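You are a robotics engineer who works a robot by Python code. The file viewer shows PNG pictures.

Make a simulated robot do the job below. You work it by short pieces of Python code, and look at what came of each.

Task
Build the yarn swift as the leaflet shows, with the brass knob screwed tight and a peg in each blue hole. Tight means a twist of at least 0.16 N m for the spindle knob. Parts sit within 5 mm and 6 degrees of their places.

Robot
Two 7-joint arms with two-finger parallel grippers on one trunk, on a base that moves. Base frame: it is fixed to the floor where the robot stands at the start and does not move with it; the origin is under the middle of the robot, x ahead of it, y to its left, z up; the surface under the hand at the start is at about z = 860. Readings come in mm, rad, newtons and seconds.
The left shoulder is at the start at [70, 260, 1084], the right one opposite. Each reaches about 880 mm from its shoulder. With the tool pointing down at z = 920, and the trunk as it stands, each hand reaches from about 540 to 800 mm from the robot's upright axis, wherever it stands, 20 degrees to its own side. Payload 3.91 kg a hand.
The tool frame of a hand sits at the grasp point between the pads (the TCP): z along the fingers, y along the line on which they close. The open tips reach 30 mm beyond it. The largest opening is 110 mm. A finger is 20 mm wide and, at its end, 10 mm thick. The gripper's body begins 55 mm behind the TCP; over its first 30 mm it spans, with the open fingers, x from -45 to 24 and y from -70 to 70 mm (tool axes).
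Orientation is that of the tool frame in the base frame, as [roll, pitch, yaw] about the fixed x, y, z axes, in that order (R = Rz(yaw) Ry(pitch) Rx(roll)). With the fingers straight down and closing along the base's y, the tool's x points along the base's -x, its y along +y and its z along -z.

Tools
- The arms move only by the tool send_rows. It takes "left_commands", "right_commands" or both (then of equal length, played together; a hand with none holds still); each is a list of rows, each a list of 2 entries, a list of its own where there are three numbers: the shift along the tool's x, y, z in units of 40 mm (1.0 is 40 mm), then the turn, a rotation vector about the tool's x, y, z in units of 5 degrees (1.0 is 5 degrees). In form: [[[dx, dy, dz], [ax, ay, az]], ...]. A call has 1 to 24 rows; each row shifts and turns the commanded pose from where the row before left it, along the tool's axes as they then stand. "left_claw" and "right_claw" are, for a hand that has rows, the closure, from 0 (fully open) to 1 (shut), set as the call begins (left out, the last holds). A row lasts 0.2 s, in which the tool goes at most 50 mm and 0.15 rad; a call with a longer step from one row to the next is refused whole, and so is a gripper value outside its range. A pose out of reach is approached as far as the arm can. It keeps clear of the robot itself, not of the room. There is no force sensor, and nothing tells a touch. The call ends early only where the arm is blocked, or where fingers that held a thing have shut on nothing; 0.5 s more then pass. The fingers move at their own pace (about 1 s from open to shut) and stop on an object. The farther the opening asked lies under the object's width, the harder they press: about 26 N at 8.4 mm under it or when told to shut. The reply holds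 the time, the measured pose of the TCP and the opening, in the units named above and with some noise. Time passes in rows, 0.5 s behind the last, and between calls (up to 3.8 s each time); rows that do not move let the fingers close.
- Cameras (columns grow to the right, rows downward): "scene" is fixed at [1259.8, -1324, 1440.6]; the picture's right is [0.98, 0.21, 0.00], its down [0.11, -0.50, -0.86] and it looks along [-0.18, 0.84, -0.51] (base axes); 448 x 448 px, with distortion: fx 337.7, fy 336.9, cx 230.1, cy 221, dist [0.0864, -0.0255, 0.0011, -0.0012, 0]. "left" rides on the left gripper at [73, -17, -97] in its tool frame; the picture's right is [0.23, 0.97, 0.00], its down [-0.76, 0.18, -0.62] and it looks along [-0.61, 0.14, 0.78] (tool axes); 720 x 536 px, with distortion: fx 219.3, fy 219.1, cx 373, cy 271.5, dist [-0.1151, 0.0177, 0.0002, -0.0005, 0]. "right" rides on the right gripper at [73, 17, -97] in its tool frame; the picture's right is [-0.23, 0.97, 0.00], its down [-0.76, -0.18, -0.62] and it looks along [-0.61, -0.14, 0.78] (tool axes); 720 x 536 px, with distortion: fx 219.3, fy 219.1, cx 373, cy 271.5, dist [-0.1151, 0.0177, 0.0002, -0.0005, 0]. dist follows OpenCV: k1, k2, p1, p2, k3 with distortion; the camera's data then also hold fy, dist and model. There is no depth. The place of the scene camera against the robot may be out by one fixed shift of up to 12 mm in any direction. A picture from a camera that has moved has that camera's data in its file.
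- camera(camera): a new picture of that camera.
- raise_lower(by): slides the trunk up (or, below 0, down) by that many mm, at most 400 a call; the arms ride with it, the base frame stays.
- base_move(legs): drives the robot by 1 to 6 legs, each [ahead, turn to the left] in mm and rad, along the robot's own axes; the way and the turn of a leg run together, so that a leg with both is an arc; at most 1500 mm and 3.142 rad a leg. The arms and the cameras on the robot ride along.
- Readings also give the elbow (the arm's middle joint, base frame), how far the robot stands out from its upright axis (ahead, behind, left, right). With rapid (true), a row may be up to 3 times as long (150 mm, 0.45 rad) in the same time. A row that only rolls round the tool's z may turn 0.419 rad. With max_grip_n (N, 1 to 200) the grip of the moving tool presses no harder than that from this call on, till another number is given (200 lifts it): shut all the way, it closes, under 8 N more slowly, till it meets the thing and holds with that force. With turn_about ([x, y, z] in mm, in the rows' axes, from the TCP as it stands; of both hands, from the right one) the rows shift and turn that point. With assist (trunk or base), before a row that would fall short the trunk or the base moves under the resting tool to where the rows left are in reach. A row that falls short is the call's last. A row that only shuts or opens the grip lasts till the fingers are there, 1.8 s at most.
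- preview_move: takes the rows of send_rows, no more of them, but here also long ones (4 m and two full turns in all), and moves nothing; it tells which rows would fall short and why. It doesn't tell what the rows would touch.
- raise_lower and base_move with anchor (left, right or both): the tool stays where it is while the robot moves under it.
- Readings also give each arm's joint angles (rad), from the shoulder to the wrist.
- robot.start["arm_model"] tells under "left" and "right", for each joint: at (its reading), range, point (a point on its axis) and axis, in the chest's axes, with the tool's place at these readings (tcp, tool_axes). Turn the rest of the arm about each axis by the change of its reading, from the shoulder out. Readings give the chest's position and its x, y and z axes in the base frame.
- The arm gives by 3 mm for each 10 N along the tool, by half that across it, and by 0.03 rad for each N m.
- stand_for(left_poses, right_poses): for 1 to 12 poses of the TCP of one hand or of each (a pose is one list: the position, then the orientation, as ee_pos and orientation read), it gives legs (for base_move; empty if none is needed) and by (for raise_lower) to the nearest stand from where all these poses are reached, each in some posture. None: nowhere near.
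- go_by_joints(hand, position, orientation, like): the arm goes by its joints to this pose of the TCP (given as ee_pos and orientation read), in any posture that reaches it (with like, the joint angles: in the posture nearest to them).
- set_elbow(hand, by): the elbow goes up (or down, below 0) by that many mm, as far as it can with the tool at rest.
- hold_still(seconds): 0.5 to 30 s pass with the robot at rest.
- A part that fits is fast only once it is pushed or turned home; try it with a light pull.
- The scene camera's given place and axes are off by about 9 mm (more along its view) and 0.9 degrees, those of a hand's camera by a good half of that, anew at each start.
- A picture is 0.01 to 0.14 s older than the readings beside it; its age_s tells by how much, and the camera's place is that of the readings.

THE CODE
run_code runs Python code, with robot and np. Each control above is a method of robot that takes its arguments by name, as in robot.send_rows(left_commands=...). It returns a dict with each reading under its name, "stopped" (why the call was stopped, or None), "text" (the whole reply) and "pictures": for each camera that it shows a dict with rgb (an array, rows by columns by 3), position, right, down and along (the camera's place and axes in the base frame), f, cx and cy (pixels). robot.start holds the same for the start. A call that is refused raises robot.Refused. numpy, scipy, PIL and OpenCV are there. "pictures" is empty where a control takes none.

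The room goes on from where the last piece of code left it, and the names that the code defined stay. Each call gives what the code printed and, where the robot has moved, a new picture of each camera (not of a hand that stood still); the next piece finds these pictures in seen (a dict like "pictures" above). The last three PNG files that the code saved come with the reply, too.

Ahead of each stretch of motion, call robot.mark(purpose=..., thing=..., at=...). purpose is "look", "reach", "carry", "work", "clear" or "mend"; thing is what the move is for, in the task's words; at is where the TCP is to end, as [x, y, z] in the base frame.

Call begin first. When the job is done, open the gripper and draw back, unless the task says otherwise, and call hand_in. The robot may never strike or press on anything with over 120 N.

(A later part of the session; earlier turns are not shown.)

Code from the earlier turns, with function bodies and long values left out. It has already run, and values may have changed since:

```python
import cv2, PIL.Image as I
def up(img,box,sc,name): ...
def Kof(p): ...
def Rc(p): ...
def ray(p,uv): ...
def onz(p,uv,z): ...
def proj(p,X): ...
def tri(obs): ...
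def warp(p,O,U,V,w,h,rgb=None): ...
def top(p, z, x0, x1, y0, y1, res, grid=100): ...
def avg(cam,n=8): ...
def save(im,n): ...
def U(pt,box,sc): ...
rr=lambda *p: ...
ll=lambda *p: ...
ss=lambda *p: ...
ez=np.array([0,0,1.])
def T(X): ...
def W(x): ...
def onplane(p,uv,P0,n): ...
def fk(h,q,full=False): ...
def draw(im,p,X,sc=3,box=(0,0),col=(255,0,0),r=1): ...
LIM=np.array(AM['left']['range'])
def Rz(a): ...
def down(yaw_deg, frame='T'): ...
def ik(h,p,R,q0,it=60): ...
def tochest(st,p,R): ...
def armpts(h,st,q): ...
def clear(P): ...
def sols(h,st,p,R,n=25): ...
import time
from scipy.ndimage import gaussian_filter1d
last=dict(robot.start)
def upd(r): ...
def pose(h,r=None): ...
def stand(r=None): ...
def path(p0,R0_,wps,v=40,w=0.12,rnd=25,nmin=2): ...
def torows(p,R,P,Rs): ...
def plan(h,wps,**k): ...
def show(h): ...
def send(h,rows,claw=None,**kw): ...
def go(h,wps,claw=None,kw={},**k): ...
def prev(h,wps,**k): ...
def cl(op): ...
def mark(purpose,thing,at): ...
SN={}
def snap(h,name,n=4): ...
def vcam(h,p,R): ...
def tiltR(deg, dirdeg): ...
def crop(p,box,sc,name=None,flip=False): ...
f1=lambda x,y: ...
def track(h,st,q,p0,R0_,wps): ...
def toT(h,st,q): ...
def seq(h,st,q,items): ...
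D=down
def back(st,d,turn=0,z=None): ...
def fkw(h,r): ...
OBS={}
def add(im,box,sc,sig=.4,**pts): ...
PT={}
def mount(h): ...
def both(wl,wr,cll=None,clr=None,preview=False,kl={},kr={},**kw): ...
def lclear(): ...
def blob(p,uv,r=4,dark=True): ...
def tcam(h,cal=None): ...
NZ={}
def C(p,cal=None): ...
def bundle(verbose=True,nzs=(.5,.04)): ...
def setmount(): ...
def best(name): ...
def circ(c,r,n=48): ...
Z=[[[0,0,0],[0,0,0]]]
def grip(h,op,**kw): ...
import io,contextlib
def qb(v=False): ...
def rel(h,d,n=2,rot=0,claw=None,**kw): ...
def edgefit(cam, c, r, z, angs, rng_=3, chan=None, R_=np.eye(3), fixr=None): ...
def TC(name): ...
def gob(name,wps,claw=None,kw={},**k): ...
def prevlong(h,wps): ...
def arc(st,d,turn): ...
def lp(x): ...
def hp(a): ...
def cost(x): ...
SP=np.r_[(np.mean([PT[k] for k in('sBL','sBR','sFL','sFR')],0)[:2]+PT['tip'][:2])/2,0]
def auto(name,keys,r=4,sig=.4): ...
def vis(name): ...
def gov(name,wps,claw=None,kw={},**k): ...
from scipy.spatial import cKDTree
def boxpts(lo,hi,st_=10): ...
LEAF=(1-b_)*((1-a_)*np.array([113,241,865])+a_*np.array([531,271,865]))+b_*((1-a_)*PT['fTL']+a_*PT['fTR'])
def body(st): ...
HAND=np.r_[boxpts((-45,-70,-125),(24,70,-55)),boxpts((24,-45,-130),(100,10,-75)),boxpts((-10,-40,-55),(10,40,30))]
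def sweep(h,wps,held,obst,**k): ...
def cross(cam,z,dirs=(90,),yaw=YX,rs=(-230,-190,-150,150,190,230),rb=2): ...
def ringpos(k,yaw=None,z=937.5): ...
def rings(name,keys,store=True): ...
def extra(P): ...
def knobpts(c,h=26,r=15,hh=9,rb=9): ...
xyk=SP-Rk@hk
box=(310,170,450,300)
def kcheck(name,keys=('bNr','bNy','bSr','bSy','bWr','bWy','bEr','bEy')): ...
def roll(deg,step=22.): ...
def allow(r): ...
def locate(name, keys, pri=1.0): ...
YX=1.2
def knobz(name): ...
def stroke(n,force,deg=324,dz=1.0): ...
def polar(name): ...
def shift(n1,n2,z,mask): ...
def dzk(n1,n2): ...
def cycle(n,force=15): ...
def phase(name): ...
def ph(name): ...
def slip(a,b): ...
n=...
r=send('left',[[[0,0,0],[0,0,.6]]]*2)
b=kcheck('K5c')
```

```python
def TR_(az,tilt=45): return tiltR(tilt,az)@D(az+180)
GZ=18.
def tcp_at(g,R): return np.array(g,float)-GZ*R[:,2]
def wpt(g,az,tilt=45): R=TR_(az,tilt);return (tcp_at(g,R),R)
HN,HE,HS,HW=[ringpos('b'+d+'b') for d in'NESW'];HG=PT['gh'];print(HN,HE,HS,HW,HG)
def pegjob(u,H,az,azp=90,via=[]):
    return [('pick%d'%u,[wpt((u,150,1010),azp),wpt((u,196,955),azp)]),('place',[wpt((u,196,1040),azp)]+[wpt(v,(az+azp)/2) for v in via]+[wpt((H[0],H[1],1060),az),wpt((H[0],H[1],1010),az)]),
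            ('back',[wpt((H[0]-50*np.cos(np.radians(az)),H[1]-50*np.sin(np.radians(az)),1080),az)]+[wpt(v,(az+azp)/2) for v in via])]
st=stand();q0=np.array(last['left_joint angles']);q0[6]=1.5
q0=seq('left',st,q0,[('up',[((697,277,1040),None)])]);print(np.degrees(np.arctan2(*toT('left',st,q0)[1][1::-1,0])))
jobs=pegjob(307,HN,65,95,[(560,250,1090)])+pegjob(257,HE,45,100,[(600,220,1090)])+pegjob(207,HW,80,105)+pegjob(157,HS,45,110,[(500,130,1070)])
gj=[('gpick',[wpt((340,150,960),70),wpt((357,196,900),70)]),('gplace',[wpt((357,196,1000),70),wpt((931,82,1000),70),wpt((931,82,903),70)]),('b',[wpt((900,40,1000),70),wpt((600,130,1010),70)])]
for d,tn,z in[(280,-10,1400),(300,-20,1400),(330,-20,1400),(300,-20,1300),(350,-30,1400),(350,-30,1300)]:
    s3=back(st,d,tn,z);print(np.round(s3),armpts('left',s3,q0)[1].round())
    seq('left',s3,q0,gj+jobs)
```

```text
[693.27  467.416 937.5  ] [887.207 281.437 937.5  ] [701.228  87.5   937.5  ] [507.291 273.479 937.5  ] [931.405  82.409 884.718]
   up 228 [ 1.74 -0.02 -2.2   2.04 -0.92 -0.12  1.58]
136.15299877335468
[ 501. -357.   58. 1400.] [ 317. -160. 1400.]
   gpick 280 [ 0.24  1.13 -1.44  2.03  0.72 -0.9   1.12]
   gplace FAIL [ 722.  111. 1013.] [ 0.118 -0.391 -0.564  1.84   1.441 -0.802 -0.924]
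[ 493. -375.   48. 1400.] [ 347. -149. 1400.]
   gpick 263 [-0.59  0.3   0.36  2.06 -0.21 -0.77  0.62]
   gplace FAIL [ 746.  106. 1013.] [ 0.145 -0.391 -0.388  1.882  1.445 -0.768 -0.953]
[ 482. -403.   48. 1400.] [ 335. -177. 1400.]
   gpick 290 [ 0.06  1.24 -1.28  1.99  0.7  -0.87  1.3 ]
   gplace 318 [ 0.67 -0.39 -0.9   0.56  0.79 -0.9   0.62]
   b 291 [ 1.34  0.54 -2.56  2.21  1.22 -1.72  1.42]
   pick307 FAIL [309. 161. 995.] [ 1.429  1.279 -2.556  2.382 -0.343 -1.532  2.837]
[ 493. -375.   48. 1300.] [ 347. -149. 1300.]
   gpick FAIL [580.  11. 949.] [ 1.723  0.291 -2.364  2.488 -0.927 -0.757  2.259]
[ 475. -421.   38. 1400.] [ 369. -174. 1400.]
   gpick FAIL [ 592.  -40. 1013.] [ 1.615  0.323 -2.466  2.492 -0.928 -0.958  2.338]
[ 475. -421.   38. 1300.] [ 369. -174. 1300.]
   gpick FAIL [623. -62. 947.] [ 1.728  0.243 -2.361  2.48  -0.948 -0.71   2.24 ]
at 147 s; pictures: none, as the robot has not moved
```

```python
MID=LIM.mean(1);HR=(LIM[:,1]-LIM[:,0])/2
def ik(h,p,R,q0,it=60):
    q=np.array(q0,float)
    for n_ in range(it):
        t,Rt,P,A=fk(h,q,True)
        e=np.r_[(p-t)/300,cv2.Rodrigues(R@Rt.T)[0].ravel()]
        if np.linalg.norm(e)<2e-3 and n_>=3: return q
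        J=np.r_[np.cross(A,t-P).T/300,A.T];free=np.ones(7,bool)
        for k in range(3):
            Jf=J*free;dq=Jf.T@np.linalg.solve(Jf@Jf.T+1e-3*np.eye(6),e)
            bad=((q<=LIM[:,0]+.011)&(dq<0))|((q>=LIM[:,1]-.011)&(dq>0))
            if not bad.any():break
            free&=~bad
        if n_<3:
            N=np.linalg.svd(J)[2][-1];g=np.exp(-(q-LIM[:,0])/.2)-np.exp(-(LIM[:,1]-q)/.2);dq=dq+N*np.clip(.3*(N@g),-.04,.04)
        dq*=min(1,.4/(np.abs(dq).max()+1e-9));q=np.clip(q+dq,LIM[:,0]+.01,LIM[:,1]-.01)
    return None
def margin(h,st,q,items):
    m=9;wm=None
    for nm,wps in items:
        Q,f=track(h,st,q,*toT(h,st,q),wps)
        if f is not None: return -1,(nm,f.round().tolist(),np.round(Q[-1],2).tolist() if Q else None)
        q=Q[-1];M=np.minimum(np.array(Q)-LIM[:,0],LIM[:,1]-np.array(Q))
        if M.min()<m: m=M.min();wm=(nm,int(np.argmin(M.min(0)))+1)
    return round(m,2),wm
PTL=28
def pegjob(nm,u,H,az,azp=90,via=[]):
    w=lambda g,a:wpt(g,a,PTL)
    return [('pick'+nm,[w(v,(az+azp)/2) for v in via[::-1] if nm!='N']+[w((u,140,1030),azp),w((u,196,944),azp)]),('place'+nm,[w((u,196,990),azp),w((u+10,140,1020),azp)]+[w(v,(az+azp)/2) for v in via]+[w((H[0],H[1],1040),az),w((H[0],H[1],1000),az)]),
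            ('back'+nm,[w((H[0]-45*np.cos(np.radians(az)),H[1]-45*np.sin(np.radians(az)),1070),az)])]
V=[(450,140,1050)]
jobs=[('in',[wpt((450,140,1050),70,PTL)])]+pegjob('N',157,HN,65,105,V)+pegjob('E',207,HE,45,100,V)+pegjob('W',257,HW,80,95,V)+pegjob('S',307,HS,45,90,V)
t0=time.time()
for d,tn,z in[(280,-20,1400),(310,-20,1400),(340,-20,1400),(310,-30,1400),(340,-30,1400),(370,-30,1400),(340,-40,1400),(370,-40,1400),(370,-30,1320),(400,-40,1320)]:
    s3=back(st,d,tn,z);print(np.round(s3),armpts('left',s3,q0)[1].round(),margin('left',s3,q0,jobs))
print(time.time()-t0)
```

```text
[ 501. -357.   48. 1400.] [ 354. -131. 1400.] (-1, ('in', [575.0, 51.0, 1052.0], [1.69, 0.37, -2.3, 2.5, -1.09, -0.73, 2.71]))
[ 490. -384.   48. 1400.] [ 343. -158. 1400.] (-1, ('in', [549.0, 54.0, 1054.0], [1.7, 0.48, -2.32, 2.5, -1.09, -0.77, 2.8]))
[ 478. -412.   48. 1400.] [ 332. -186. 1400.] (-1, ('in', [503.0, 81.0, 1059.0], [1.73, 0.68, -2.36, 2.49, -1.08, -0.83, 2.98]))
[ 490. -384.   38. 1400.] [ 384. -136. 1400.] (-1, ('in', [631.0, -10.0, 1048.0], [1.68, 0.33, -2.27, 2.49, -1.09, -0.66, 2.55]))
[ 478. -412.   38. 1400.] [ 373. -164. 1400.] (-1, ('in', [613.0, -16.0, 1049.0], [1.68, 0.41, -2.28, 2.49, -1.09, -0.69, 2.57]))
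[ 467. -440.   38. 1400.] [ 362. -192. 1400.] (-1, ('in', [585.0, -9.0, 1052.0], [1.72, 0.52, -2.36, 2.5, -1.03, -0.75, 2.62]))
[ 478. -412.   28. 1400.] [ 418. -150. 1400.] (-1, ('in', [669.0, -73.0, 1047.0], [1.78, 0.19, -2.47, 2.5, -0.88, -0.69, 2.5]))
[ 467. -440.   28. 1400.] [ 406. -178. 1400.] (-1, ('in', [661.0, -91.0, 1047.0], [1.68, 0.33, -2.28, 2.5, -1.1, -0.65, 2.48]))
[ 467. -440.   38. 1320.] [ 362. -192. 1320.] (-1, ('in', [618.0, -43.0, 1000.0], [1.78, 0.41, -2.24, 2.49, -1.07, -0.55, 2.46]))
[ 456. -468.   28. 1320.] [ 395. -205. 1320.] (-1, ('in', [666.0, -123.0, 991.0], [1.75, 0.33, -2.24, 2.48, -1.07, -0.53, 2.36]))
0.24181580543518066
at 147 s; pictures: none, as the robot has not moved
```

```python
def mkjobs(tl,V=[(450,150,1050)]):
    global PTL;PTL=tl
    return pegjob('N',157,HN,60,100,V)+pegjob('E',207,HE,35,95,V)+pegjob('W',257,HW,65,90,V)+pegjob('S',307,HS,30,85,V)
def fromsh(sh,hd,z):
    o=Rz(np.radians(hd))@[70,260,0];return (sh[0]-o[0],sh[1]-o[1],hd,z)
jobs=mkjobs(28);t0=time.time()
for sh in[(400,-190),(400,-220),(440,-210)]:
  for hd in(35,50,65):
    for z in(1400,1250):
      s3=fromsh(sh,hd,z);out=[]
      for qi in([1.6,.5,-2.1,2,-1,-.3,2.4],[-.2,.5,-.3,2,0,-1,0]):
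        q=ik('left',*tochest(s3,*wpt((450,150,1050),70,28)),qi,150)
        out.append(margin('left',s3,q,jobs) if q is not None else None)
      print(sh,hd,z,np.round(s3[:2]),*out,sep=' | ')
print(time.time()-t0)
```

```text
(400, -190) | 35 | 1400 | [ 492. -443.] | (-1, ('placeN', [470.0, 171.0, 1065.0], [-1.09, 2.56, -0.57, 2.42, 0.36, -0.9, 2.99])) | (-1, ('placeN', [470.0, 171.0, 1065.0], [-1.09, 2.56, -0.57, 2.42, 0.36, -0.9, 2.99]))
(400, -190) | 35 | 1250 | [ 492. -443.] | None | None
(400, -190) | 50 | 1400 | [ 554. -411.] | (-1, ('placeN', [387.0, 140.0, 1059.0], [0.89, 1.55, -1.43, 2.47, -1.15, -0.9, 2.99])) | (-1, ('placeN', [387.0, 140.0, 1059.0], [0.55, 1.55, -1.08, 2.47, -1.16, -0.9, 2.99]))
(400, -190) | 50 | 1250 | [ 554. -411.] | None | None
(400, -190) | 65 | 1400 | [ 606. -363.] | (-1, ('placeN', [387.0, 140.0, 1059.0], [1.45, 1.31, -1.96, 2.47, -1.18, -0.9, 2.99])) | (-1, ('pickS', [469.0, 193.0, 1078.0], [0.17, 0.2, 0.06, 2.24, 0.55, -1.99, -0.52]))
(400, -190) | 65 | 1250 | [ 606. -363.] | None | None
(400, -220) | 35 | 1400 | [ 492. -473.] | (-1, ('placeN', [453.0, 155.0, 1065.0], [-0.88, 2.3, -0.47, 2.36, -0.0, -0.84, 2.99])) | (-1, ('placeN', [453.0, 155.0, 1065.0], [-0.88, 2.3, -0.47, 2.36, -0.0, -0.84, 2.99]))
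(400, -220) | 35 | 1250 | [ 492. -473.] | None | None
(400, -220) | 50 | 1400 | [ 554. -441.] | (-1, ('placeN', [411.0, 141.0, 1062.0], [1.05, 1.49, -1.5, 2.38, -1.2, -0.83, 2.96])) | (-1, ('placeN', [411.0, 141.0, 1062.0], [0.46, 1.46, -0.84, 2.38, -1.29, -0.82, 2.97]))
(400, -220) | 50 | 1250 | [ 554. -441.] | None | None
(400, -220) | 65 | 1400 | [ 606. -393.] | (-1, ('placeN', [411.0, 141.0, 1062.0], [1.33, 1.24, -1.75, 2.38, -1.26, -0.82, 2.97])) | (-1, ('placeN', [411.0, 141.0, 1062.0], [1.19, 1.25, -1.56, 2.39, -1.33, -0.82, 2.97]))
(400, -220) | 65 | 1250 | [ 606. -393.] | None | None
(440, -210) | 35 | 1400 | [ 532. -463.] | (np.float64(0.05), ('backS', 4)) | (-1, ('placeN', [632.0, 385.0, 1058.0], [-1.12, 2.16, 0.26, 1.51, -0.41, -0.14, 2.64]))
(440, -210) | 35 | 1250 | [ 532. -463.] | None | None
(440, -210) | 50 | 1400 | [ 594. -431.] | (np.float64(0.06), ('backS', 4)) | (np.float64(0.02), ('placeN', 5))
(440, -210) | 50 | 1250 | [ 594. -431.] | None | None
(440, -210) | 65 | 1400 | [ 646. -383.] | (np.float64(0.06), ('backS', 4)) | (np.float64(0.03), ('placeN', 5))
(440, -210) | 65 | 1250 | [ 646. -383.] | None | None
2.2194814682006836
at 147 s; pictures: none, as the robot has not moved
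```

```python
def tdjobs(yaws=(170,150,130,130),V=(450,200)):
    J=[]
    for (nm,u,H),y in zip((('N',157,HN),('E',207,HE),('W',257,HW),('S',307,HS)),yaws):
        J+=[('pick'+nm,[((V[0],V[1],1075),D(180)),((u,196,1065),D(180)),((u,196,955),None)]),('place'+nm,[((u,196,1000),None),((u+10,145,1040),None),((370,145,1050),None),((V[0],V[1],1070),None),((H[0],H[1],1060),D(y)),((H[0],H[1],1010),None),((H[0],H[1],1105),None)])]
    return J
jobs=mkjobs(28,[(470,205,1045)]);tj=tdjobs()
for nm,J,shs,st0 in(('top',tj,[(440,-110),(440,-135),(480,-140),(480,-160)],((450,200,1075),D(180))),('tilt',jobs,[(460,-220),(490,-240),(520,-255)],wpt((470,205,1045),70,28)))):
 for sh in shs:
  for hd in(35,50,65):
      s3=fromsh(sh,hd,1400);q=ik('left',*tochest(s3,*st0),[1.6,.5,-2.1,2,-1,-.3,2.4],150)
      print(nm,sh,hd,np.round(s3[:2]),margin('left',s3,q,J) if q is not None else None)
```

```text
Traceback (most recent call last):
  File "code75", line 8
    for nm,J,shs,st0 in(('top',tj,[(440,-110),(440,-135),(480,-140),(480,-160)],((450,200,1075),D(180))),('tilt',jobs,[(460,-220),(490,-240),(520,-255)],wpt((470,205,1045),70,28)))):
                                                                                                                                                                                    ^
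SyntaxError: unmatched ')'
at 147 s; pictures: none, as the robot has not moved
```

```python
def tdjobs(yaws=(170,150,130,130),V=(450,200)):
    J=[]
    for (nm,u,H),y in zip((('N',157,HN),('E',207,HE),('W',257,HW),('S',307,HS)),yaws):
        J+=[('pick'+nm,[((V[0],V[1],1075),D(180)),((u,196,1065),D(180)),((u,196,955),None)]),('place'+nm,[((u,196,1000),None),((u+10,145,1040),None),((370,145,1050),None),((V[0],V[1],1070),None),((H[0],H[1],1060),D(y)),((H[0],H[1],1010),None),((H[0],H[1],1105),None)])]
    return J
jobs=mkjobs(28,[(470,205,1045)]);tj=tdjobs()
cases=[('top',tj,[(440,-110),(440,-135),(480,-140),(480,-160)],((450,200,1075),D(180))),
       ('tilt',jobs,[(460,-220),(490,-240),(520,-255)],wpt((470,205,1045),70,28))]
for nm,J,shs,st0 in cases:
 for sh in shs:
  for hd in(35,50,65):
      s3=fromsh(sh,hd,1400);q=ik('left',*tochest(s3,*st0),[1.6,.5,-2.1,2,-1,-.3,2.4],150)
      print(nm,sh,hd,np.round(s3[:2]),margin('left',s3,q,J) if q is not None else None)
```

```text
top (440, -110) 35 [ 532. -363.] (np.float64(0.01), ('placeW', 5))
top (440, -110) 50 [ 594. -331.] (np.float64(0.02), ('placeN', 5))
top (440, -110) 65 [ 646. -283.] (np.float64(0.03), ('placeN', 5))
top (440, -135) 35 [ 532. -388.] (-1, ('placeN', [689.0, 463.0, 1046.0], [1.51, 0.59, -2.46, 0.38, -1.06, 0.81, 0.84]))
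top (440, -135) 50 [ 594. -356.] (-1, ('placeN', [689.0, 463.0, 1046.0], [1.53, 0.33, -2.48, 0.42, -1.04, 0.8, 0.86]))
top (440, -135) 65 [ 646. -308.] (-1, ('placeN', [689.0, 463.0, 1046.0], [1.54, 0.08, -2.5, 0.44, -1.02, 0.79, 0.88]))
top (480, -140) 35 [ 572. -393.] (-1, ('placeN', [693.0, 467.0, 1033.0], [1.48, 0.62, -2.53, 0.35, -0.97, 0.88, 0.84]))
top (480, -140) 50 [ 634. -361.] (-1, ('placeN', [693.0, 467.0, 1033.0], [1.5, 0.36, -2.56, 0.37, -0.96, 0.87, 0.86]))
top (480, -140) 65 [ 686. -313.] (-1, ('placeN', [689.0, 463.0, 1046.0], [1.56, 0.19, -2.35, 0.53, -1.1, 0.64, 0.77]))
top (480, -160) 35 [ 572. -413.] (-1, ('placeN', [680.0, 452.0, 1057.0], [1.51, 0.71, -2.22, 0.39, -1.22, 0.61, 0.61]))
top (480, -160) 50 [ 634. -381.] (-1, ('placeN', [680.0, 452.0, 1057.0], [1.56, 0.48, -2.31, 0.52, -1.14, 0.62, 0.73]))
top (480, -160) 65 [ 686. -333.] (-1, ('placeN', [680.0, 452.0, 1057.0], [1.57, 0.22, -2.33, 0.55, -1.11, 0.63, 0.76]))
tilt (460, -220) 35 [ 552. -473.] (np.float64(0.05), ('backS', 4))
tilt (460, -220) 50 [ 614. -441.] (np.float64(0.05), ('backS', 4))
tilt (460, -220) 65 [ 666. -393.] (np.float64(0.06), ('backS', 4))
tilt (490, -240) 35 [ 582. -493.] (np.float64(0.08), ('backS', 4))
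tilt (490, -240) 50 [ 644. -461.] (np.float64(0.08), ('backS', 4))
tilt (490, -240) 65 [ 696. -413.] (np.float64(0.08), ('backS', 4))
tilt (520, -255) 35 [ 612. -508.] (np.float64(0.08), ('pickE', 3))
tilt (520, -255) 50 [ 674. -476.] (np.float64(0.1), ('backS', 4))
tilt (520, -255) 65 [ 726. -428.] (np.float64(0.1), ('backS', 4))
at 147 s; pictures: none, as the robot has not moved
```

```python
st=stand();qk=np.array(last['left_joint angles']);qk[6]=2.0
GT=42
def gjob(az): return [('gpick',[wpt((470,190,1060),70,30),wpt((357-50*np.cos(np.radians(az)),196-50*np.sin(np.radians(az)),960),az,GT),wpt((357,196,900),az,GT)]),('gplace',[wpt((357,196,950),az,GT),wpt((500,190,1000),az,GT),wpt((800,170,1000),az,GT),wpt((931,82,960),az,GT),wpt((931,82,903),az,GT)])]
for s3 in[back(st,440,-63),back(st,440,-55),back(st,420,-50),fromsh((490,-240),20,1400),fromsh((490,-240),30,1400),fromsh((490,-240),44,1400)]:
    q1=seq('left',st,qk,[('up',[((697,277,1040),None),((640,430,1080),D(215))])]);p1=toT('left',s3,q1)[0]
    J=[('in',[wpt((680,60,1060),45,20),wpt((470,205,1045),70,28)])]+jobs
    print(np.round(s3),armpts('left',s3,q1)[1].round(),p1.round(),margin('left',s3,q1,J),[margin('left',s3,q1,J+gjob(a)) for a in(60,80)])
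```

```text
up 147 [ 1.76  0.34 -2.11  1.81 -1.07  0.06  2.43]
[ 441. -505.    5. 1404.] [ 488. -240. 1404.] [ 926. -296. 1080.] (-1, ('in', [777.0, -87.0, 1078.0], [1.93, 0.89, -2.43, 2.37, -1.02, -0.42, 2.99])) [(-1, ('in', [777.0, -87.0, 1078.0], [1.93, 0.89, -2.43, 2.37, -1.02, -0.42, 2.99])), (-1, ('in', [777.0, -87.0, 1078.0], [1.93, 0.89, -2.43, 2.37, -1.02, -0.42, 2.99]))]
   up 147 [ 1.76  0.34 -2.11  1.81 -1.07  0.06  2.43]
[ 441. -505.   13. 1404.] [ 450. -236. 1404.] [ 892. -231. 1080.] (np.float64(0.02), ('in', 7)) [(np.float64(0.01), ('gpick', 5)), (-1, ('gplace', [558.0, 174.0, 1013.0], [0.36, 1.66, -1.37, 2.15, -0.44, -1.12, 2.9]))]
   up 147 [ 1.76  0.34 -2.11  1.81 -1.07  0.06  2.43]
[ 449. -486.   18. 1404.] [ 434. -217. 1404.] [ 874. -174. 1080.] (-1, ('in', [724.0, -0.0, 1078.0], [1.77, 0.91, -2.17, 2.28, -1.16, -0.42, 2.99])) [(-1, ('in', [724.0, -0.0, 1078.0], [1.77, 0.91, -2.17, 2.28, -1.16, -0.42, 2.99])), (-1, ('in', [724.0, -0.0, 1078.0], [1.77, 0.91, -2.17, 2.28, -1.16, -0.42, 2.99]))]
   up 147 [ 1.76  0.34 -2.11  1.81 -1.07  0.06  2.43]
[ 513. -508.   20. 1400.] [ 490. -240. 1400.] [ 928. -182. 1076.] (np.float64(0.03), ('pickW', 3)) [(np.float64(0.03), ('pickW', 3)), (-1, ('gplace', [632.0, 169.0, 1013.0], [-0.28, 1.41, -0.3, 2.12, -1.03, -1.16, 2.99]))]
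   up 147 [ 1.76  0.34 -2.11  1.81 -1.07  0.06  2.43]
[ 559. -500.   30. 1400.] [ 490. -240. 1400.] [ 911. -107. 1076.] (np.float64(0.04), ('pickE', 3)) [(np.float64(0.04), ('pickE', 3)), (-1, ('gplace', [632.0, 169.0, 1013.0], [0.63, 1.36, -1.2, 2.12, -1.05, -1.16, 2.99]))]
   up 147 [ 1.76  0.34 -2.11  1.81 -1.07  0.06  2.43]
[ 620. -476.   44. 1400.] [ 490. -240. 1400.] [ 866.   -9. 1076.] (np.float64(0.08), ('backS', 4)) [(np.float64(0.08), ('backS', 4)), (-1, ('gplace', [632.0, 169.0, 1013.0], [0.87, 1.18, -1.38, 2.12, -1.13, -1.18, 2.92]))]
at 147 s; pictures: none, as the robot has not moved
```

```python
mark('work','brass knob',xyk+[0,0,981])
r=send('left',Z*2+roll(-330),cl(44))
r=grip('left',0,max_grip_n=24);a=kcheck('K6a');knobz('K6a');dzk('K5a','K6a')
y0=np.degrees(np.arctan2(*best('K6a')[1][1::-1,0]))
r=send('left',roll(50,9));b=kcheck('K6b');knobz('K6b')
y1=np.degrees(np.arctan2(*best('K6b')[1][1::-1,0]));print('turned',(y0-y1)%360,'slip',slip('K6a','K6b'))
save(cv2.resize(np.vstack([np.pad(phase(m),((0,2),(0,0))) for m in('K6a','K6b')]),None,fx=2,fy=4),'b.png')
save(np.hstack([crop(a,box,5),crop(b,box,5)]),'a.png')
```

```text
left p [699.4 277.8 980.8] yaw -144.19 z [ 0.005  0.002 -1.   ] open 44.1 q [1.422, 0.089, -1.979, 1.909, -1.215, -0.283, 2.81] elb [ 529.  414. 1331.] stand [ 607.9  -98.    68.  1400.3] t 151.2 stopped None
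left p [697.  277.7 981.2] yaw -144.14 z [ 0.005  0.002 -1.   ] open 29.0 q [1.421, 0.091, -1.979, 1.909, -1.215, -0.284, 2.81] elb [ 527.  415. 1329.] stand [ 606.7  -96.1   68.1 1399.8] t 152.1 stopped None
K6a tcp [697.26 277.85 981.11] z [ 0.004  0.001 -1.   ] cross {'bNr': 0.4, 'bSr': 1.6, 'bWr': 1.2, 'bEr': 0.7, 'bEy': 1.0} knob [-1.77 -0.22 12.3 ]
K6a 6 0.25 tcp [696.68 277.98 980.72] knob top [697.37 277.35 970.63]
K5a K6a dz -0.32 0.995 0.995
left p [697.6 277.8 981. ] yaw 166.59 z [ 0.004  0.003 -1.   ] open 29.3 q [1.468, 0.065, -2.049, 1.915, -1.141, -0.258, 1.967] elb [ 532.  414. 1348.] stand [ 606.9  -95.8   68.  1399.4] t 153.8 stopped None
K6b tcp [698.05 278.13 981.02] z [ 0.003  0.002 -1.   ] cross {'bNr': 0.7, 'bNy': 0.8, 'bSr': 1.4, 'bSy': 1.4, 'bEr': 1.1} knob [-0.8  -0.02 12.3 ]
K6b 7 0.14 tcp [698.23 278.3  980.52] knob top [697.23 277.94 970.79]
turned 49.312810707500944 slip -3.97
K6a 1.98 -2.47
K6b 2.31 -6.46
at 154 s; pictures: scene, left, b.png, a.png
```

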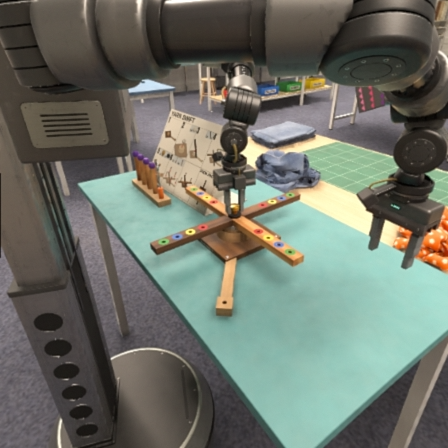

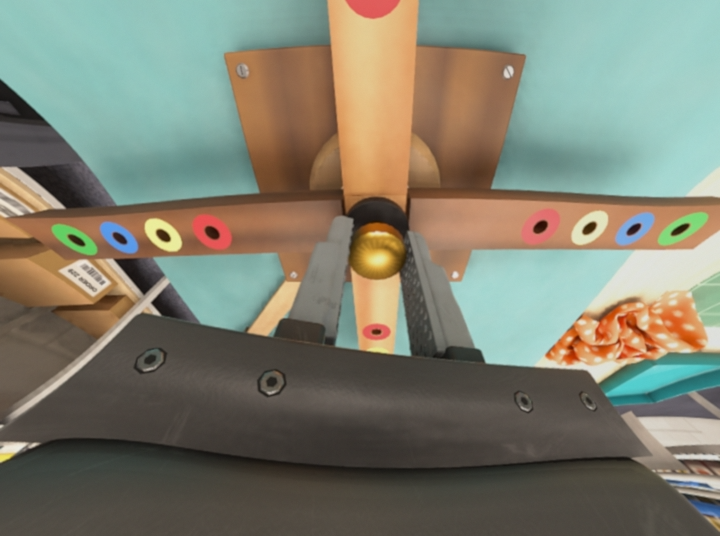

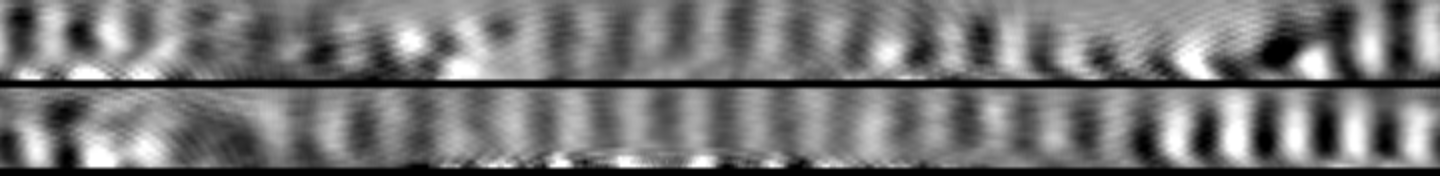

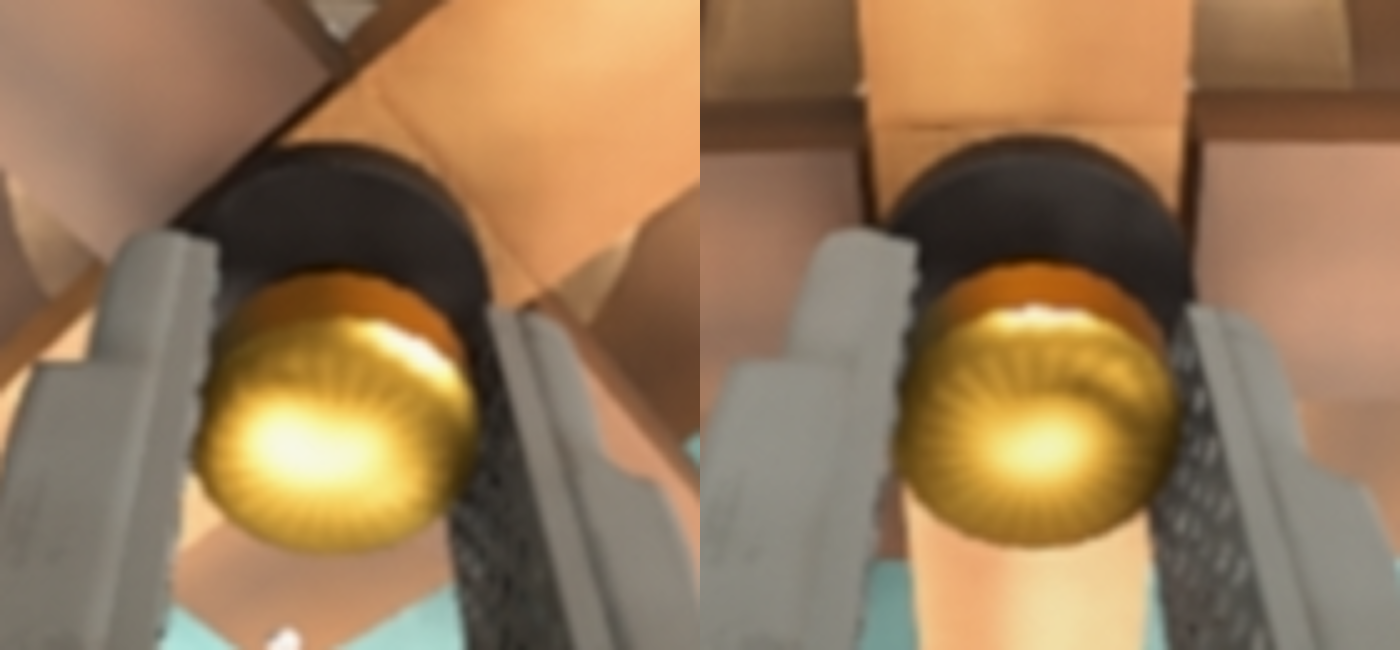

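```python
wp=[((698,280,1035),None),((715,400,1075),D(185))]
st=stand();q1=seq('left',st,np.array(last['left_joint angles']),[('up',wp)])
s2=arc(st,-410,26);s3=s2-[0,0,66,0];print(s2,s3,armpts('left',s3,q1)[1])
tr=cKDTree(LEAF);dm=[]
for s_ in[arc(st,-410*f,26*f) for f in np.linspace(0,1,21)]+[s2-[0,0,66*f,0] for f in np.linspace(0,1,12)]:
    p,R=toT('left',s_,q1);p2,R2_=toT('right',s_,np.array(last['right_joint angles']));dm.append((tr.query(HAND@R.T+p)[0].min(),tr.query(HAND@R2_.T+p2)[0].min(),p2[1],p2[2]))
print(np.min(dm,0))
J=[('in',[wpt((760,90,1065),30,20),wpt((470,205,1045),65,28)])]+jobs
print(margin('left',s3,q1,J+gjob(60)))
assert np.min(dm,0)[:2].min()>40 and prevlong('left',wp)
mark('clear','brass knob',wp[-1][0])
r=send('left',Z*2+plan('left',wp,v=32,rnd=12),cl(44));assert not r['stopped']
L40=snap('left','L40')
mark('reach','peg',(157,188,960))
r=upd(robot.base_move(legs=[[-410,float(np.radians(26))],[0,float(np.radians(-66))]]));show('left');show('right');print(r['text'][-40:])
save(L40['rgb'],'a.png')
S5=avg('scene',8);S5['hand']='scene';crop(S5,(140,170,320,280),7,'b.png')
```

```text
up 209 [ 1.75  0.14 -2.09  1.71 -1.06  0.11  2.02]
[ 543.642 -497.324   94.048 1399.4  ] [ 543.642 -497.324   28.048 1399.4  ] [ 482.899 -234.861 1399.499]
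[  73.574  331.476 -511.074 1057.562]
(np.float64(0.01), ('pickE', 3))
every row is in reach
left p [ 715.5  400.  1076.7] yaw -175.71 z [ 0.004 -0.001 -1.   ] open 43.8 q [1.674, 0.176, -1.958, 1.689, -1.189, 0.058, 1.963] elb [ 499.  429. 1425.] stand [ 606.9  -96.5   68.  1399.7] t 156.3 stopped None
left p [ 947.  -189.4 1075.2] yaw 144.3 z [ 0.003 -0.005 -1.   ] open 43.8 q [1.672, 0.176, -1.957, 1.686, -1.19, 0.061, 1.962] elb [ 798.  -24. 1426.] stand [ 542.9 -498.2   28.  1400. ] t 161.9 stopped None
right p [1224.8 -513.5 1058.7] yaw -131.92 z [-0.001  0.001 -1.   ] open 59.8 q [1.688, 0.555, -2.138, 1.351, -1.093, 0.204, 2.039] elb [1109. -697. 1423.] stand [ 542.9 -498.2   28.  1400. ] t 161.9 stopped None
0.9677, -0.0006], [0.0004, 0.0005, 1.0]]
at 162 s; pictures: scene, right, left, a.png, b.png
```

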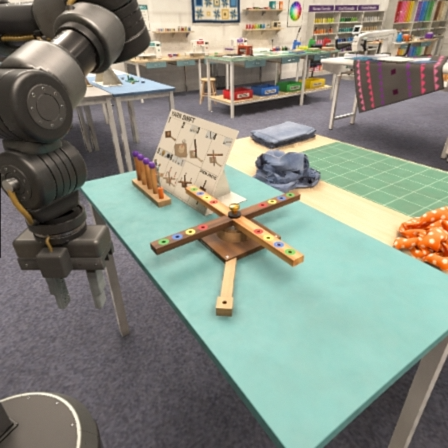

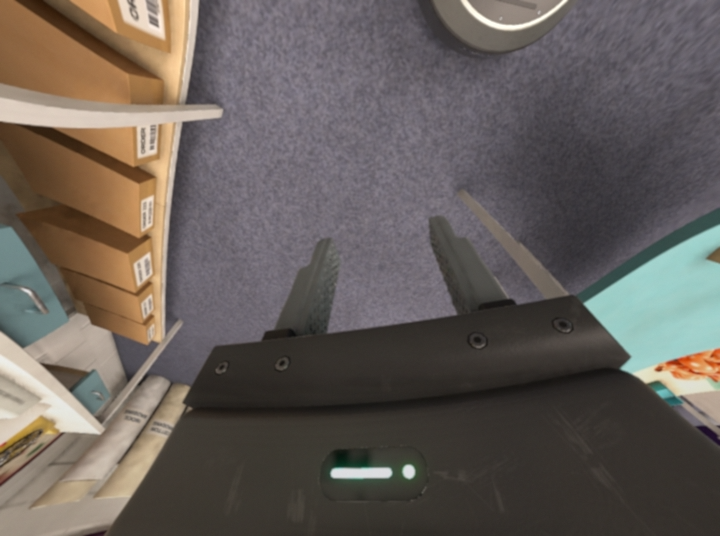

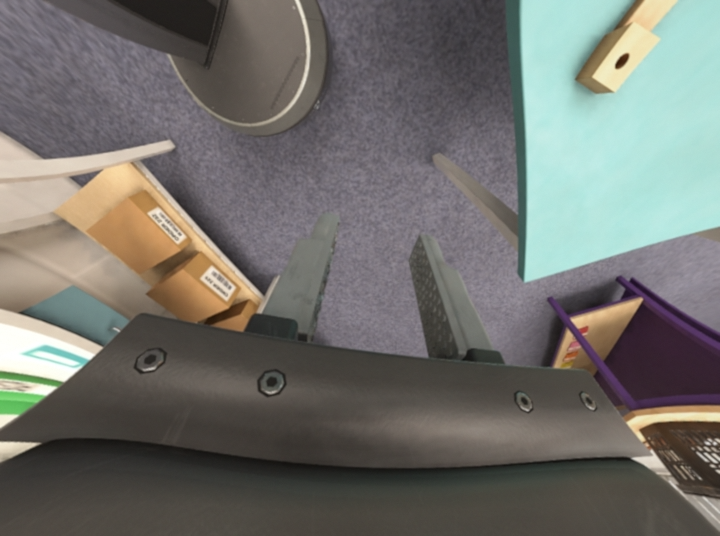

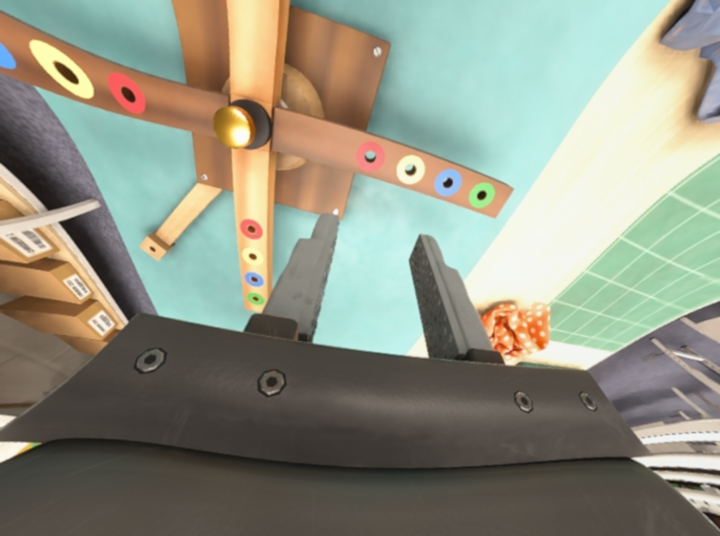

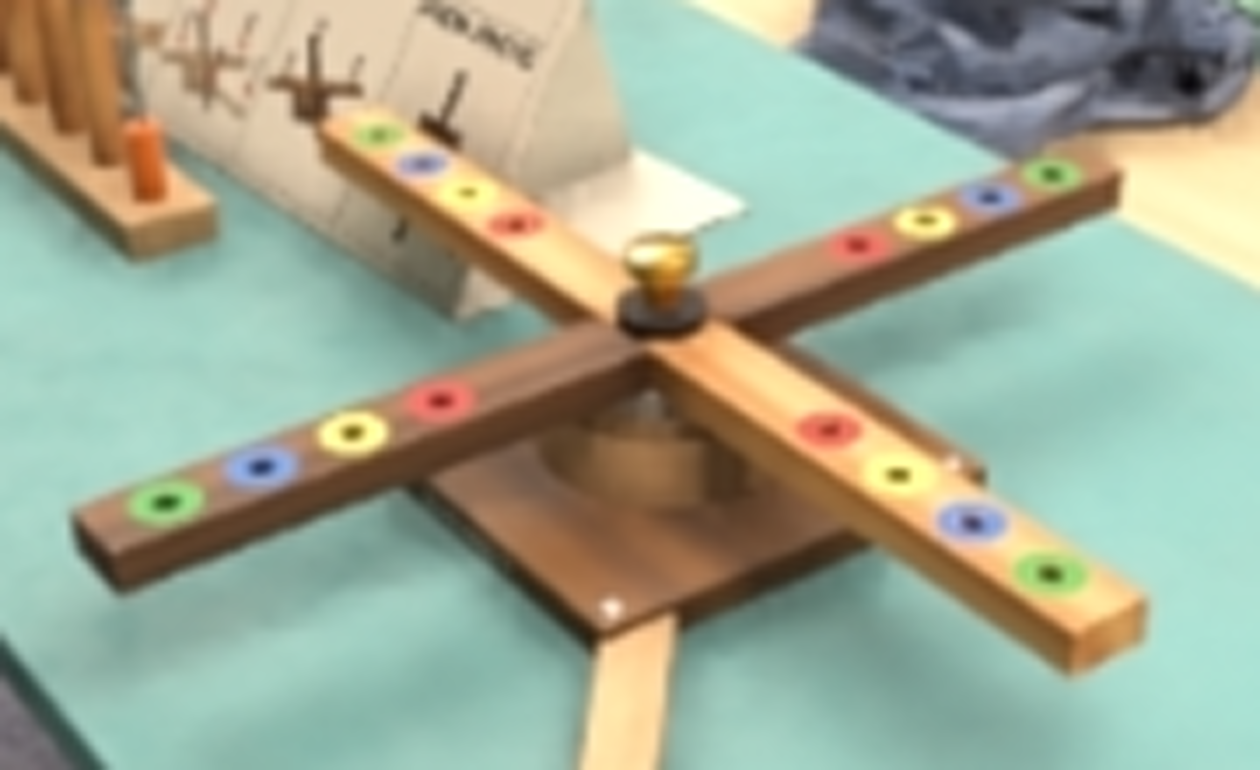

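```python
L41=snap('left','L41');auto('L41',['gh'],8)
PTL=28;w=lambda g,a:wpt(g,a,PTL)
win=[wpt((790,90,1060),15,15),w((470,200,1050),55),w((220,150,1035),92),w((159,160,1000),98)]
rest=[w((157,196,944),98),w((157,196,985),98),w((175,140,1030),95),w((470,200,1050),60),w((693,467,1040),60),w((693,467,1000),60)]
print(len(plan('left',win,v=46,w=.14)));prevlong('left',win+rest)
def pegpts(c,z0=880):
    return np.concatenate([circ(np.r_[c[:2],z0+dz],r_,20) for dz,r_ in((120,7),(109,12),(98,9),(15,9),(0,6))])
ims=[]
for nm,bx,s_ in(('R1',(300,0,520,110),6),('L15',(455,250,675,405),6)):
    im=crop(SN[nm],bx,s_)
    for u in(257,307):draw(im,C(nm),pegpts([u,196.3]),s_,bx)
    ims.append(im)
save(np.vstack(ims),'a.png')
```

```text
gh [ 2.1 -0.6]  
23
every row is in reach
at 162 s; pictures: scene, a.png
```

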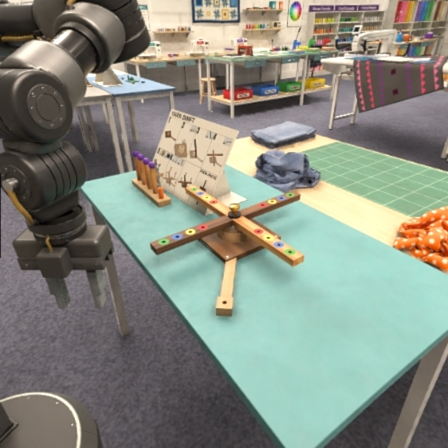

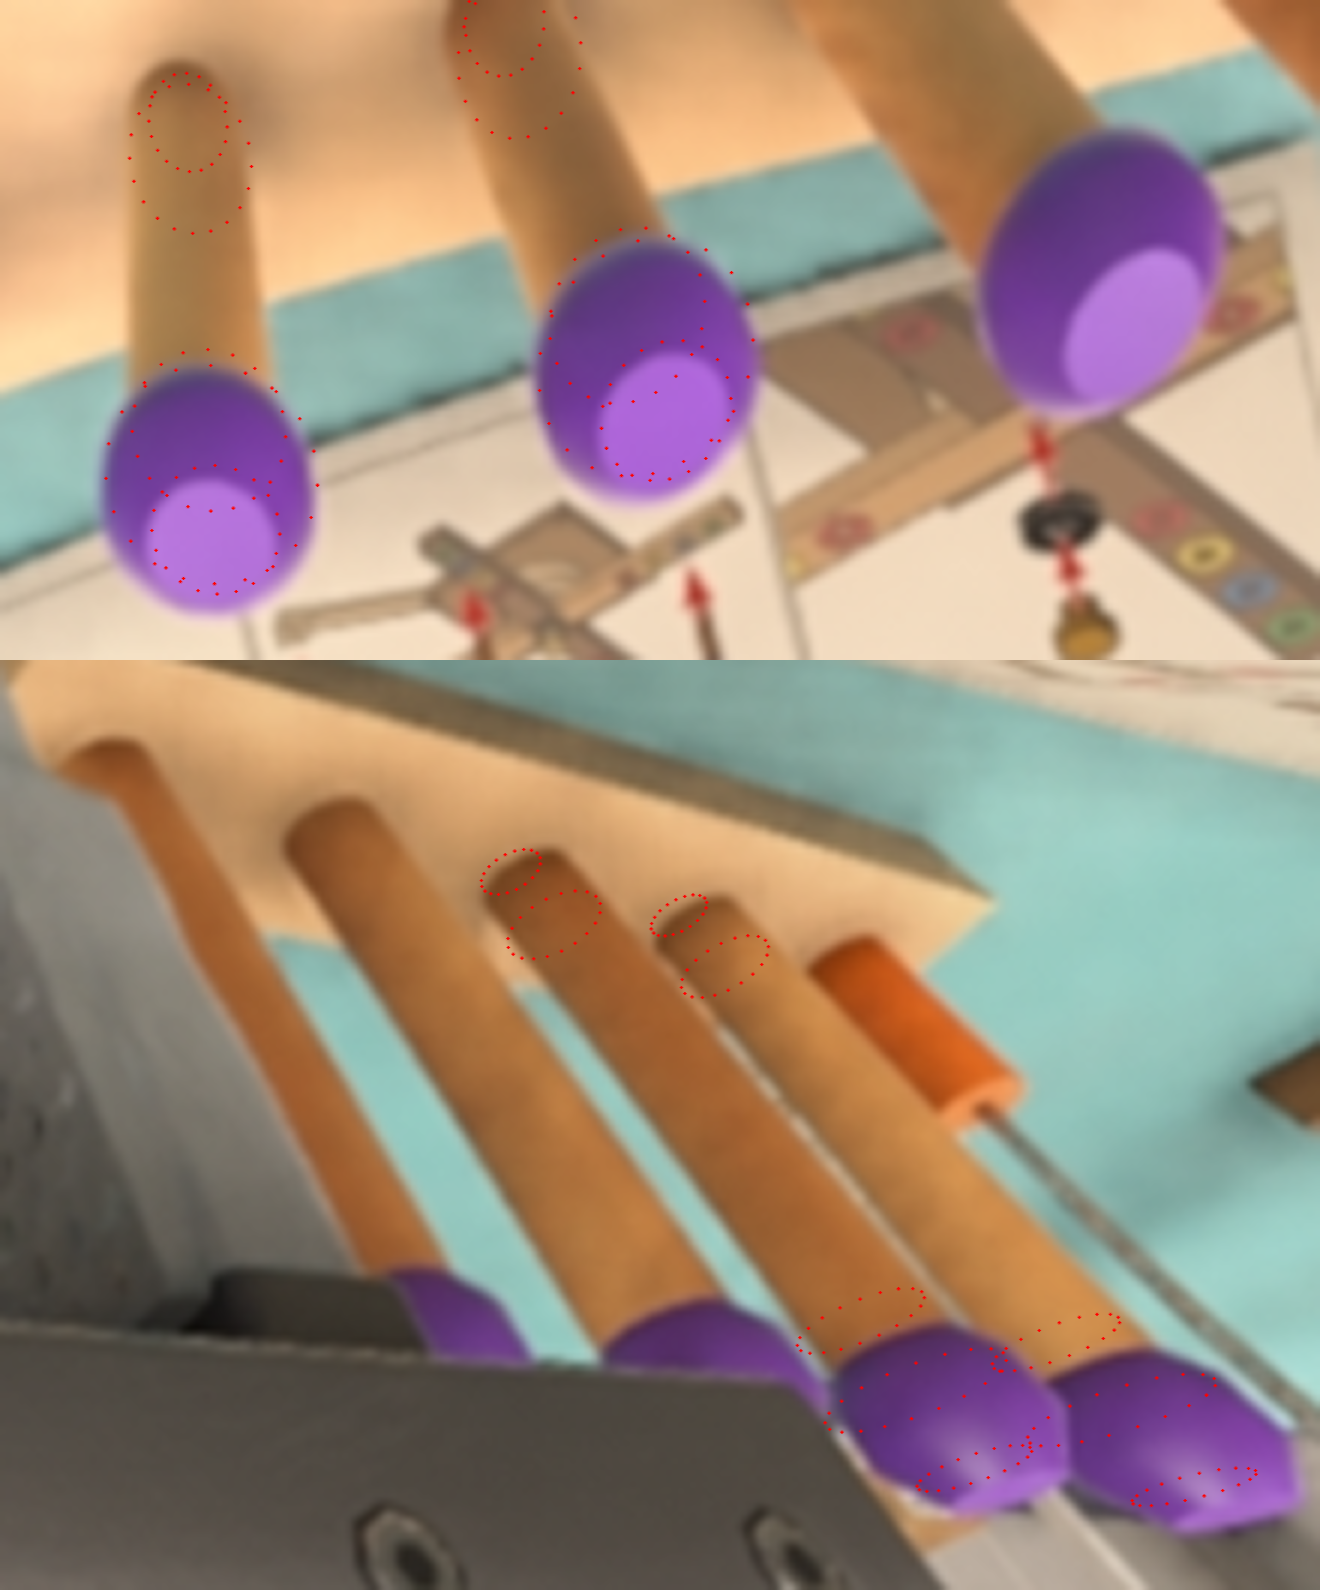

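```python
def handpts(op): return np.r_[boxpts((-24,-70,-125),(24,70,-55),8),boxpts((-45,-25,-125),(-24,25,-55),8),boxpts((24,-45,-130),(100,10,-72),8),boxpts((-10,op/2,-55),(10,op/2+16,8),4),boxpts((-10,-op/2-16,-55),(10,-op/2,8),4),boxpts((-10,op/2,8),(10,op/2+11,30),4),boxpts((-10,-op/2-11,8),(10,-op/2,30),4)]
def pegcloud(c,z0): return np.concatenate([circ(np.r_[c[:2],z0+dz],12 if dz>102 else 9,16) for dz in range(0,126,4)])
GUIDE=np.concatenate([circ([357.5,196.3,z],9.5 if z<918 else 2.5,12) for z in range(880,1000,4)]+[boxpts((344,193,996),(371,199,1024),4)])
Rx_=Rz(np.radians(YX));CROSS=np.r_[boxpts((-260,-19,917),(260,19,938),6)@Rx_.T,boxpts((-19,-260,917),(19,260,938),6)@Rx_.T,boxpts((-15,-15,938),(15,15,972),5)]+SP
RACK=boxpts((134,172,861),(386,222,880),6)
inrack=[157,207,257,307];placed=[]
def obst(skip=None):
    o=dict(leaf=LEAF,cross=CROSS,guide=GUIDE,rack=RACK)
    for u in inrack:
        if u!=skip:o['p%d'%u]=pegcloud([u,196.3],880)
    for i,H in enumerate(placed):o['set%d'%i]=pegcloud(H,937.5)
    return o
win=[wpt((790,90,1060),15,15),w((480,195,1062),55),w((330,150,1055),78),w((200,145,1020),95),w((161,163,975),98)]
o=sweep('left',win,[handpts(40)],obst(),v=46,w=.14,rnd=18);n=len(plan('left',win,v=46,w=.14));print(n)
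assert n<=24 and min(v[0] for v in o.values())>=9 and prevlong('left',win+rest)
mark('reach','peg',w((157,196,944),98)[0])
r=go('left',win,cl(40),v=46,w=.14,rnd=18)
P1=snap('left','P1');bx=(250,60,520,350);im=crop(P1,bx,4);draw(im,C('P1'),pegpts([157,196],883),4,bx);save(im,'a.png')
```

```text
{'leaf': [108], 'cross': [107], 'guide': [23], 'rack': [80], 'p157': [16], 'p207': [10], 'p257': [28], 'p307': [38]}
23
every row is in reach
left p [160.7 154.7 996.5] yaw -82.25 z [-0.065  0.464 -0.884] open 39.9 q [1.511, 2.416, -2.302, 1.726, -0.354, -0.278, 1.979] elb [ 119. -126. 1396.] stand [ 543.9 -499.6   28.  1401.7] t 167.0 stopped None
at 167 s; pictures: scene, left, a.png
```

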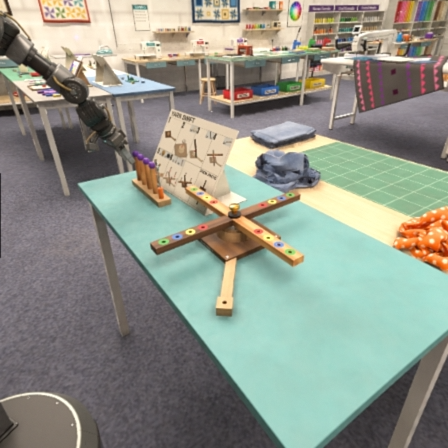

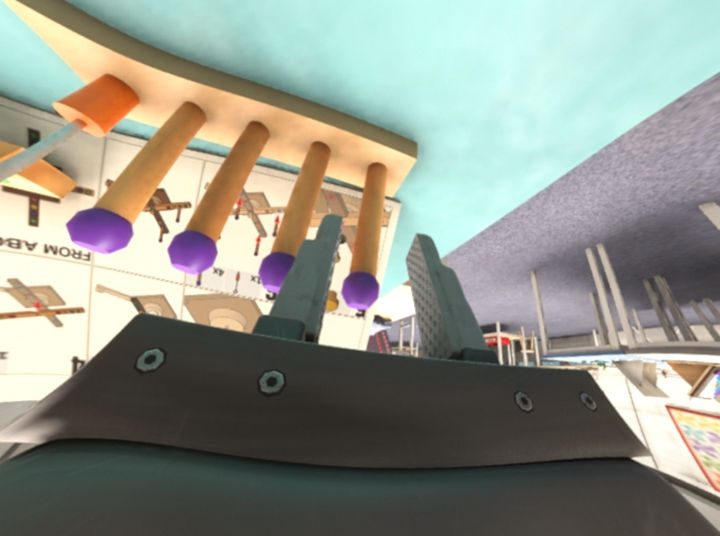

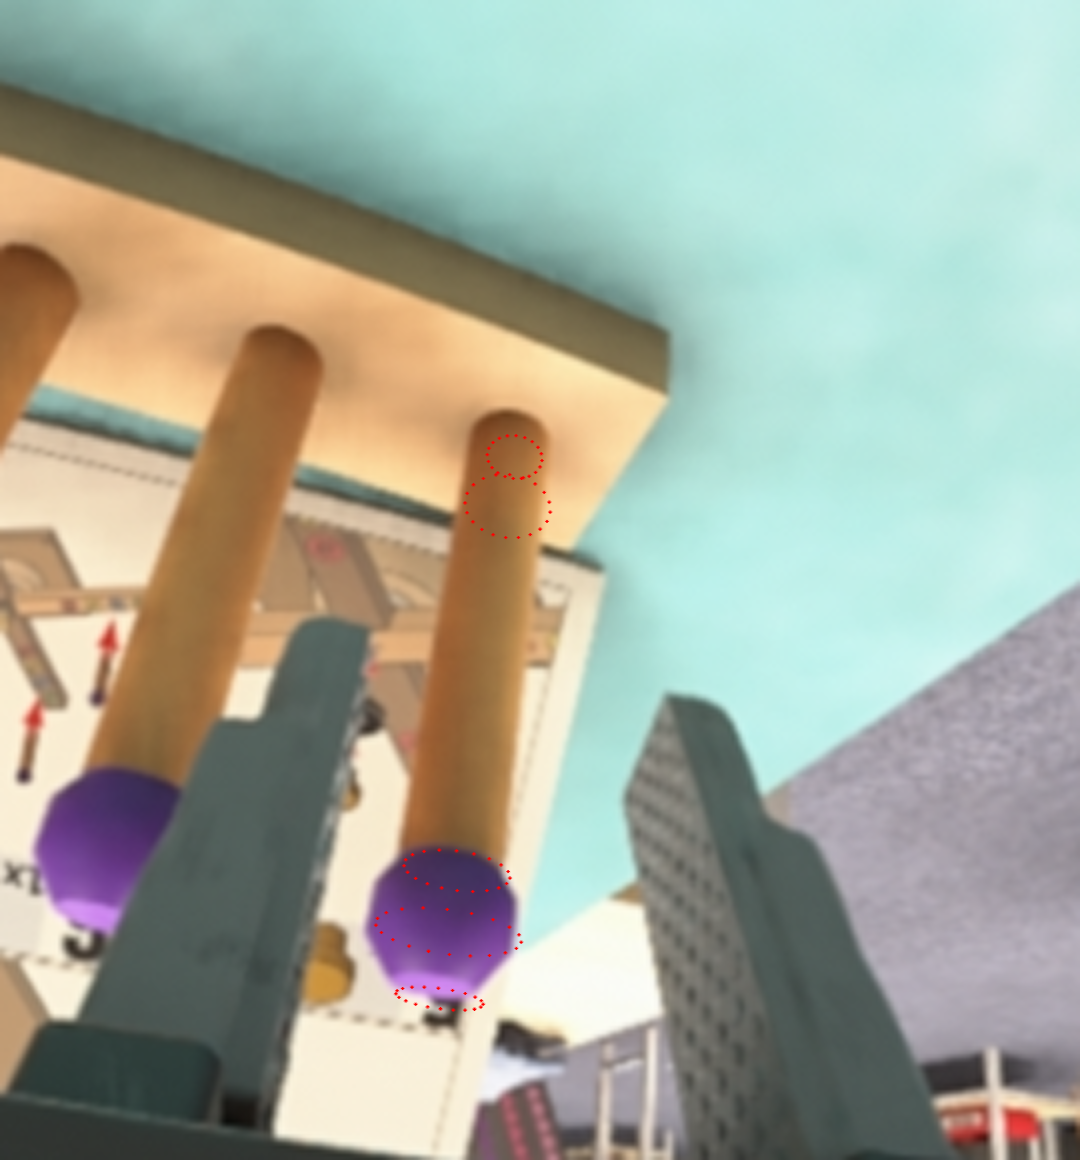

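```python
add('P1',(250,60),4,.6,kFL=(668,396));OBS['P1','kBL']=(U((578,548),(250,60),4),.8)
OBS['L15','kBR']=(U((998,905-660),(455,250),6),.8);qb(['kFL','kBL','gh']);print(NZ['P1'])
def purple(im):
    im=im.astype(np.float32);return ((im[...,0]+im[...,2])/2-im[...,1])/(im.sum(-1)/3+10)*(im[...,2]>im[...,1])
def headc(name,X):
    c=C(name);d=X-c['position'];d/=np.linalg.norm(d);a=np.cross(d,ez);a/=np.linalg.norm(a);b=np.cross(d,a)
    im=warp(c,X-20*a-20*b,a*.2,b*.2,201,201);m=(purple(im)>.25).astype(np.uint8);n,lab,st_,ce=cv2.connectedComponentsWithStats(m);k=lab[100,100]
    x,y,w_,h_,_=st_[k];return proj(c,X+((x+w_/2-.5)*.2-20)*a+((y+h_/2-.5)*.2-20)*b),w_*.2,h_*.2
PEG={}
for u,vs in((157,['P1','L1','R0']),(207,['L1','R1']),(257,['P1','L1','R1']),(307,['P1','L1','R1'])):
    X=np.array([u+.5,196,991.]);o=[(v,*headc(v,X)) for v in vs if not(u==157 and v=='R0')];print(u,[(a[0],round(a[2],1),round(a[3],1)) for a in o],*tri([(C(a[0]),a[1]) for a in o]))
    PEG[u]=tri([(C(a[0]),a[1]) for a in o])[0]
```

```text
cost 115.60313966765689 G [  9.5  29.8  23.2  46.6  25.6 -64.6] tool rms 0.45
left [-2.32 -2.43 17.76  0.5  -0.32  0.3 ] [0.14 0.29 0.34 0.04 0.04 0.03]
right [-5.53  0.12  4.11 -0.06  0.1   0.3 ] [0.12 0.28 0.36 0.05 0.03 0.03]
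scene [-6.02  6.88 12.35 -0.16  0.58 -0.29] [1.52 2.17 1.37 0.12 0.09 0.09]
gh [931.4  82.7 884.8] [0.5 0.4 0.5]
kBL [133.  220.8 881.2] [0.7 0.6 0.8]
kFL [134.1 171.  881.2] [0.6 0.5 0.7]
L11 rms 0.68 [ 0.74  0.47 -0.27 -0.   -0.05 -0.04] [('sBL', [1.3, 0.5])]

[-0.714  0.895  0.394  0.018  0.015  0.003]
157 [('P1', np.float64(23.4), np.float64(24.8)), ('L1', np.float64(21.2), np.float64(23.6))] [158.216 196.866 991.311] [0.8142183804096865, 0.27086582006701343]
207 [('L1', np.float64(21.2), np.float64(23.4)), ('R1', np.float64(24.2), np.float64(24.2))] [207.802 196.599 991.395] [0.0184111348604246, 0.06623680523958222]
257 [('P1', np.float64(23.6), np.float64(23.4)), ('L1', np.float64(21.2), np.float64(24.0)), ('R1', np.float64(23.8), np.float64(23.2))] [258.431 196.357 991.189] [2.878103564668955, 0.38118581223625625, 1.4993295540964344]
307 [('P1', np.float64(23.6), np.float64(22.6)), ('L1', np.float64(20.4), np.float64(23.4)), ('R1', np.float64(23.6), np.float64(23.4))] [308.423 196.191 991.546] [3.5289521071575085, 0.33299464502523296, 1.4336624829215492]
at 167 s; pictures: none, as the robot has not moved
```

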